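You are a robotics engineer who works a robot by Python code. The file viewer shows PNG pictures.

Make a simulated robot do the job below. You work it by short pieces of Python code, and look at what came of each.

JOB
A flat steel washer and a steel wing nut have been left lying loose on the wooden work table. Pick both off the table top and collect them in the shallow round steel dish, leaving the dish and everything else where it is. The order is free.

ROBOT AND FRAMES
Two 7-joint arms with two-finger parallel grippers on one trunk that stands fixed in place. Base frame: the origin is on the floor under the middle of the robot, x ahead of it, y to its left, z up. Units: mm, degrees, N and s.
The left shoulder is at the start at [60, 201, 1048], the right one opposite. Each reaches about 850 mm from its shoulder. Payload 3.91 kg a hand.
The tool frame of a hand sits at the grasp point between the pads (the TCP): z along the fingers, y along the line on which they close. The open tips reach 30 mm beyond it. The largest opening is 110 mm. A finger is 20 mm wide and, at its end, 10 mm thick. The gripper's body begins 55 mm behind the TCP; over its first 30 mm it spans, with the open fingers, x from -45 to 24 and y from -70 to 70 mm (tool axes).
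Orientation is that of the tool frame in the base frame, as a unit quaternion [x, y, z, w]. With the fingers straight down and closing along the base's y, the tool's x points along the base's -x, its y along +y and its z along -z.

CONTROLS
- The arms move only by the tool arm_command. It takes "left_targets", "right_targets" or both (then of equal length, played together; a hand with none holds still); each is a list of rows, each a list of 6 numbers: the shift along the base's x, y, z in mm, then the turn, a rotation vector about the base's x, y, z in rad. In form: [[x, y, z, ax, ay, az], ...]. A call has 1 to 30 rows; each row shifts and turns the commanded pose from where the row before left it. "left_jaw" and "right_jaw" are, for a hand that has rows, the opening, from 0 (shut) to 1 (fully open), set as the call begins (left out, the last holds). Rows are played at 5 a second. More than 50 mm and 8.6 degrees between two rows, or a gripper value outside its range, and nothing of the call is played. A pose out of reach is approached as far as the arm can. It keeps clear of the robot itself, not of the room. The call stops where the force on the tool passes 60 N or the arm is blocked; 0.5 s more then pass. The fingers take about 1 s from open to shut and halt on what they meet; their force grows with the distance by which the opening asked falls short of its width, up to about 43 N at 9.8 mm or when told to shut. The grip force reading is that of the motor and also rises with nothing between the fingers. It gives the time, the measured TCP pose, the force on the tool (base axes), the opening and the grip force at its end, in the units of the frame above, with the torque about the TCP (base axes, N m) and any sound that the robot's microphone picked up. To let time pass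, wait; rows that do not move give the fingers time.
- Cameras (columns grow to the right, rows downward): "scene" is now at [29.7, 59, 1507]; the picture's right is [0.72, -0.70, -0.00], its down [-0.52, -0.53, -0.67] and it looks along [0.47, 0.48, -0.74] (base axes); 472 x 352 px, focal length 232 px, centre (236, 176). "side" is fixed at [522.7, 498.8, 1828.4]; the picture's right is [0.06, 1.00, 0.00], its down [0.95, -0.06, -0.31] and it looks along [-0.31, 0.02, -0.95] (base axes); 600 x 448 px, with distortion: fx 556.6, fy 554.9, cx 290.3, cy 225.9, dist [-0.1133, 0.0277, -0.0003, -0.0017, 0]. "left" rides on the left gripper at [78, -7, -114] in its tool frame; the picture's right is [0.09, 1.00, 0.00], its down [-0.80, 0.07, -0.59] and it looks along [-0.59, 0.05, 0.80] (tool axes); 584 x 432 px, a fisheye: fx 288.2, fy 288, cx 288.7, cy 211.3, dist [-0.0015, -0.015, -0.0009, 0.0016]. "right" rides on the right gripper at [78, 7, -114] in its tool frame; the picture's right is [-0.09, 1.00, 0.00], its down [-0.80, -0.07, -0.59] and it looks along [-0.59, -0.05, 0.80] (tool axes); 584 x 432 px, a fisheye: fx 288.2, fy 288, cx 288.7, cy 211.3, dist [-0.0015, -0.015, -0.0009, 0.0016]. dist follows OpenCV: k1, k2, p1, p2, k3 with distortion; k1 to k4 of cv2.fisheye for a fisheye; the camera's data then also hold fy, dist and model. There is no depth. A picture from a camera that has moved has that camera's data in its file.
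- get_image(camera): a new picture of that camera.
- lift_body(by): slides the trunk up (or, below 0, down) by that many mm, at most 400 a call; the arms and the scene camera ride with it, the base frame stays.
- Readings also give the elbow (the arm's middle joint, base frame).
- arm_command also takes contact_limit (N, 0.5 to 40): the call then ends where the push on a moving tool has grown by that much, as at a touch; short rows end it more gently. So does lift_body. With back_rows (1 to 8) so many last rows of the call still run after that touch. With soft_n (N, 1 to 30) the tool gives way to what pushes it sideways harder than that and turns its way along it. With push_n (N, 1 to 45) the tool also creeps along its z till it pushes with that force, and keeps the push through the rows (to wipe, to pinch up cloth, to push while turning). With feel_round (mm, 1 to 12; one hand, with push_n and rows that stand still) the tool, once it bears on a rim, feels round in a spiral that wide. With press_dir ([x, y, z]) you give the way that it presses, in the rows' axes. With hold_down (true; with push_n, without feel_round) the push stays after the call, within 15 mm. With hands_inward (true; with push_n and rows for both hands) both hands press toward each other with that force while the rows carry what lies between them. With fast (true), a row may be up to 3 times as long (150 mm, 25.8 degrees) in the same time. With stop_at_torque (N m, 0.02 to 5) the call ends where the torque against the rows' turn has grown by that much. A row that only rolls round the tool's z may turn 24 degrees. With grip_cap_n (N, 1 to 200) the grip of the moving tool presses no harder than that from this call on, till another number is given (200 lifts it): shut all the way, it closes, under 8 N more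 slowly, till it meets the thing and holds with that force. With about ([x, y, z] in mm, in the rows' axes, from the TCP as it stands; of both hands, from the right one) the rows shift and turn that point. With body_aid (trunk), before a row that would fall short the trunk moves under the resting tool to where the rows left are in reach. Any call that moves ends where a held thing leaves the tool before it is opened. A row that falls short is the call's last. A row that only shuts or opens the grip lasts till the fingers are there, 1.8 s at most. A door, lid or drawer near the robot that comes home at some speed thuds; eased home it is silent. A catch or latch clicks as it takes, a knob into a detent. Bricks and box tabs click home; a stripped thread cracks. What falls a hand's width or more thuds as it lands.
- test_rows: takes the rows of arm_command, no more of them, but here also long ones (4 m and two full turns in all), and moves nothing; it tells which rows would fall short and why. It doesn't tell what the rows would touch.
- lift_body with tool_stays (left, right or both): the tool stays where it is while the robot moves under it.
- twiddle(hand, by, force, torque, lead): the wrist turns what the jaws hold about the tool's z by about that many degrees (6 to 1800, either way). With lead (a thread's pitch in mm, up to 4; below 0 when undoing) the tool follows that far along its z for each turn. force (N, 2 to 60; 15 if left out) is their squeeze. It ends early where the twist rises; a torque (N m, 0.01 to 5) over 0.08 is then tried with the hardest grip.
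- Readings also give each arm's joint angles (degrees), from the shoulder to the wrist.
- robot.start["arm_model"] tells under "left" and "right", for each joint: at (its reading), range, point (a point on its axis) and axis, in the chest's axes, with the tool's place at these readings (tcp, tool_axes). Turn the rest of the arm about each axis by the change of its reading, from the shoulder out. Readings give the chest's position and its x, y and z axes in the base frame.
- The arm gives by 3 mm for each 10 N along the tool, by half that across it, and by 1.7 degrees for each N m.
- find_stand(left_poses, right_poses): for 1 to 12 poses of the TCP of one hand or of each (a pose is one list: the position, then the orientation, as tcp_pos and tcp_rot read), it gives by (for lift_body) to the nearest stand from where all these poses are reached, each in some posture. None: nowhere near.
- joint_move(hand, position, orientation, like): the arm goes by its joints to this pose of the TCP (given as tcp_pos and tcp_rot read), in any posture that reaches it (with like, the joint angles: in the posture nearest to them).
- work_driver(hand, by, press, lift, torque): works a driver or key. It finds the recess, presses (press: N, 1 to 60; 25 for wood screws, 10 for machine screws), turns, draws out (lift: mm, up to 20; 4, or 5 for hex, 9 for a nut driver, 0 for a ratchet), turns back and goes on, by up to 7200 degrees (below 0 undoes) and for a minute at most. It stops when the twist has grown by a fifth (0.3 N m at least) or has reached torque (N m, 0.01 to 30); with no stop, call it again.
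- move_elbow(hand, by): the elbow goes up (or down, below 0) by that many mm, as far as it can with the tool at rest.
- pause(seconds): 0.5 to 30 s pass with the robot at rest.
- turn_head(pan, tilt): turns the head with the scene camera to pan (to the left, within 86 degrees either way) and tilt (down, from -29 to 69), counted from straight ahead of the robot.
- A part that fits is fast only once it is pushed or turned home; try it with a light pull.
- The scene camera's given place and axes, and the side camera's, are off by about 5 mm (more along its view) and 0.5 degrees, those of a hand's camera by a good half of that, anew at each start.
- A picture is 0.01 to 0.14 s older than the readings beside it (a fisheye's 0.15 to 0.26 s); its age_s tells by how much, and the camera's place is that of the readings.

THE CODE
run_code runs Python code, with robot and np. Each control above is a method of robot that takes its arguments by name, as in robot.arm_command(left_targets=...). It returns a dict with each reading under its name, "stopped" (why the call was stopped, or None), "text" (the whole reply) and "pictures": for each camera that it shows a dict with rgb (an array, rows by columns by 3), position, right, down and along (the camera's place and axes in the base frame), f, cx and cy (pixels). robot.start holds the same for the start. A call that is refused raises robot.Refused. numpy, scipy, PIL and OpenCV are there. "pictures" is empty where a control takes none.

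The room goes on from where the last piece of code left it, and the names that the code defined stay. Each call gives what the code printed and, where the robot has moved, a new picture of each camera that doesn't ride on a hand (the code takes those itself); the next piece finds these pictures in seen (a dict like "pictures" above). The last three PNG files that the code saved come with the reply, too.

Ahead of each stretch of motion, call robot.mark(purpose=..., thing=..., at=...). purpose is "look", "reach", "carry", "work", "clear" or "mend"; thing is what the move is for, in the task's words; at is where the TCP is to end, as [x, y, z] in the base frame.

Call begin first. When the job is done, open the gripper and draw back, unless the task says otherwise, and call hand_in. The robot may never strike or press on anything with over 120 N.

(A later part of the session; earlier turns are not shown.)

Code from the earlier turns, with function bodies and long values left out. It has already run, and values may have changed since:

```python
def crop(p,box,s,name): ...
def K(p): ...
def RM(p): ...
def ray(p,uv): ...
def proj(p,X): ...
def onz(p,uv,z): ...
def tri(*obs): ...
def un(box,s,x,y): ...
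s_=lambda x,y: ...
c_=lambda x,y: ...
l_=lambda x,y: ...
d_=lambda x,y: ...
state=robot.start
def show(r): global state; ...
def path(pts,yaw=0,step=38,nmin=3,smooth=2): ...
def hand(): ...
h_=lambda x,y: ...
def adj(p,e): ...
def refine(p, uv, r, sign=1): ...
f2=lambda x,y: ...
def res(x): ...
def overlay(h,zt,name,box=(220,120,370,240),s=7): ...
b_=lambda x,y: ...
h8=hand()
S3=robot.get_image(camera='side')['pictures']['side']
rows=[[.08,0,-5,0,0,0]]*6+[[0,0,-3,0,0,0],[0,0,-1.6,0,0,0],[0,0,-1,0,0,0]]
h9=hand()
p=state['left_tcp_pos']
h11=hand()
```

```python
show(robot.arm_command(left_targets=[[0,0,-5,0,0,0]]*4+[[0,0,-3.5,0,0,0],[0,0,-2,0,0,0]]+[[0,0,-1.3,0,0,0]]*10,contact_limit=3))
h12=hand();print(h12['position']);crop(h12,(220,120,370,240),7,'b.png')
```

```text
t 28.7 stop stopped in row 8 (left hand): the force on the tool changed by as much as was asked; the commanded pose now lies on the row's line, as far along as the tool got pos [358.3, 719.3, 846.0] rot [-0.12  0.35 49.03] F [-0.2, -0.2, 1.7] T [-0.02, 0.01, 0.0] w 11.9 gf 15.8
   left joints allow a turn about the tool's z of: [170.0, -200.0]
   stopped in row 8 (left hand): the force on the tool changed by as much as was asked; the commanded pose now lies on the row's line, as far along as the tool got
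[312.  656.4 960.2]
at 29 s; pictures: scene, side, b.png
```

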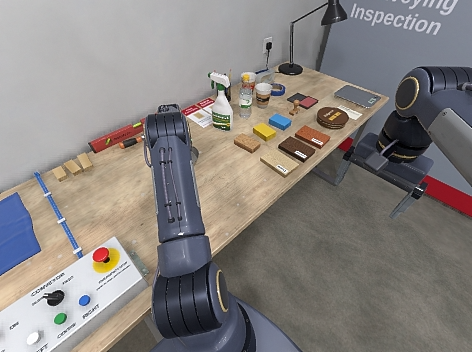

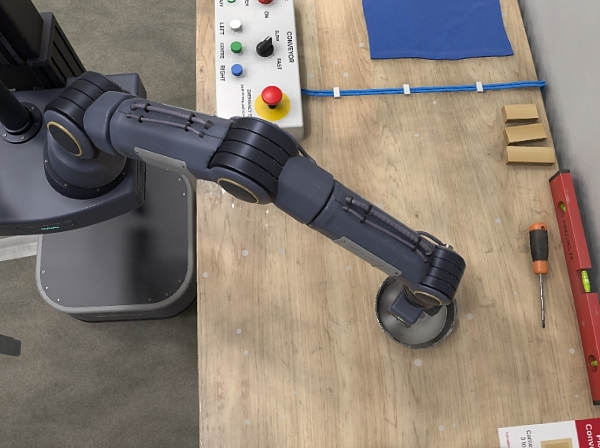

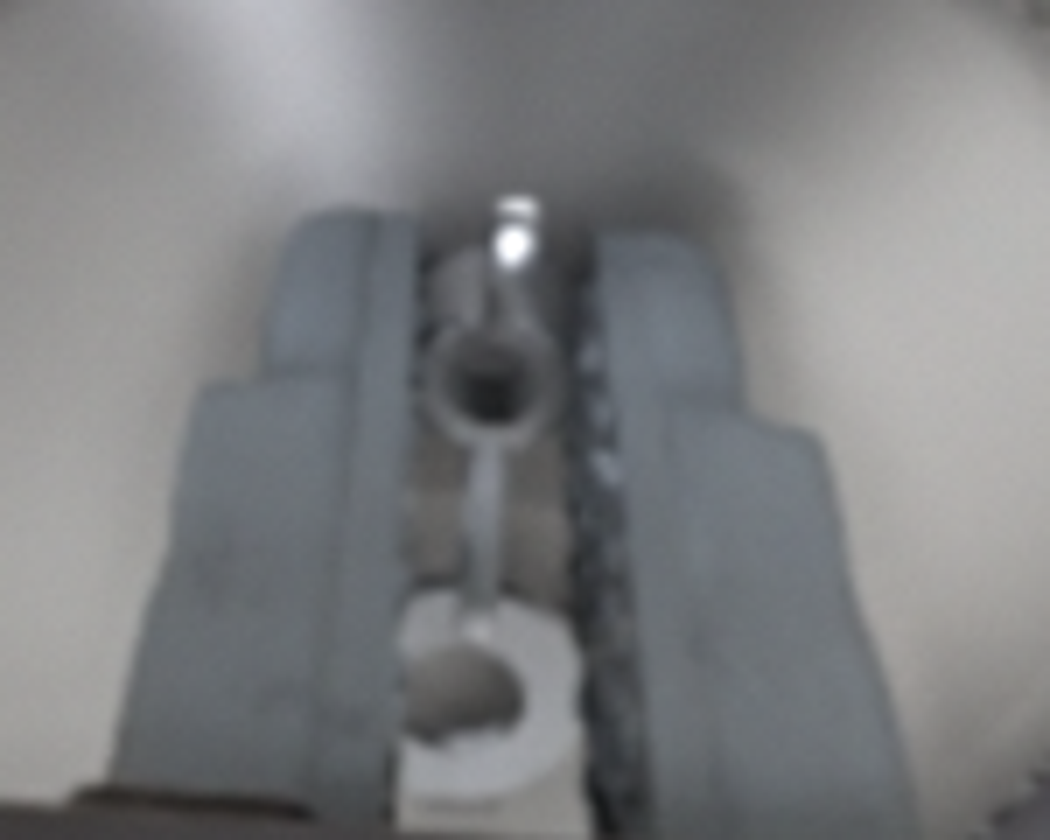

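```python
robot.mark(purpose='clear',thing='steel wing nut',at=[285,635,980])
show(robot.arm_command(left_targets=[[0,0,0,0,0,0]],left_jaw=0.33))
p=state['left_tcp_pos']
show(robot.arm_command(left_targets=path([[p[0],p[1],920],[285,635,980]],step=40)))
S4=robot.get_image(camera='side')['pictures']['side'];crop(S4,(360,250,480,370),8,'a.png')
```

```text
t 29.4 stop None pos [357.2, 720.3, 845.2] rot [-0.12  0.47 49.13] F [-0.2, 0.4, 0.0] T [0.01, -0.01, 0.03] w 35.8 gf 0.0
   left joints allow a turn about the tool's z of: [170.0, -200.0]
t 31.5 stop None pos [285.8, 633.7, 978.2] rot [ 0.12 -0.12 49.13] F [-0.1, -0.4, -0.9] T [-0.02, 0.03, 0.0] w 35.8 gf 0.0
   left joints allow a turn about the tool's z of: [170.0, -220.0]
at 31 s; pictures: scene, side, a.png
```

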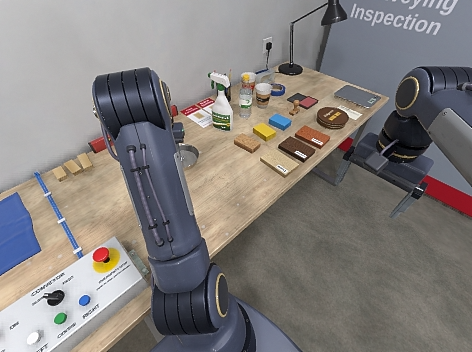

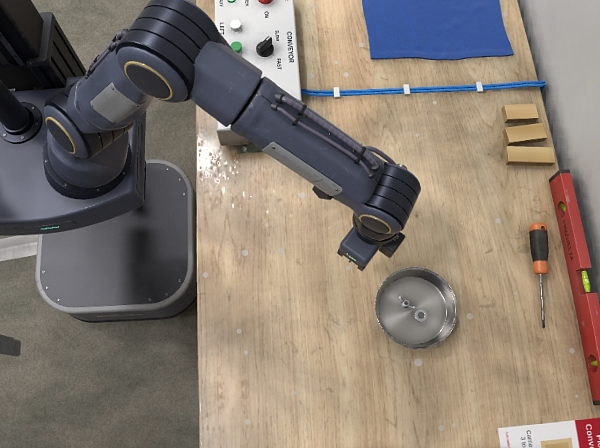

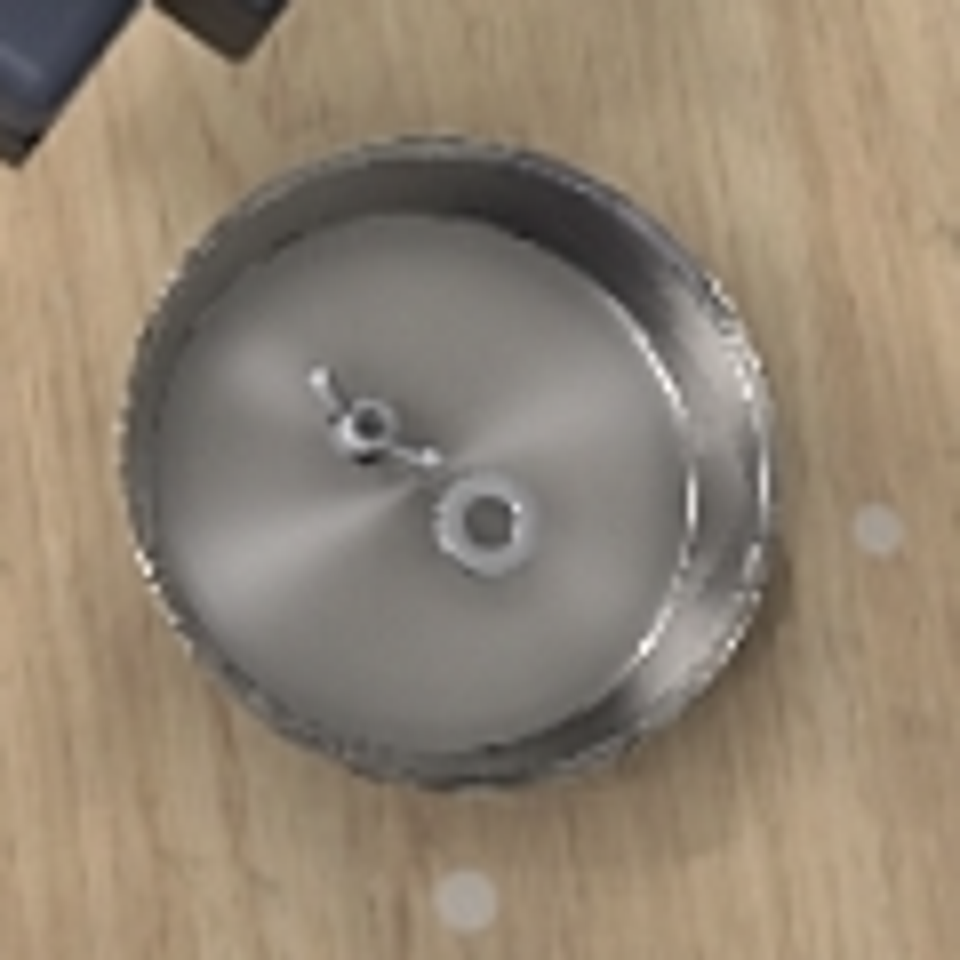

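Request:
hand_in()

```text
Handed in.
```

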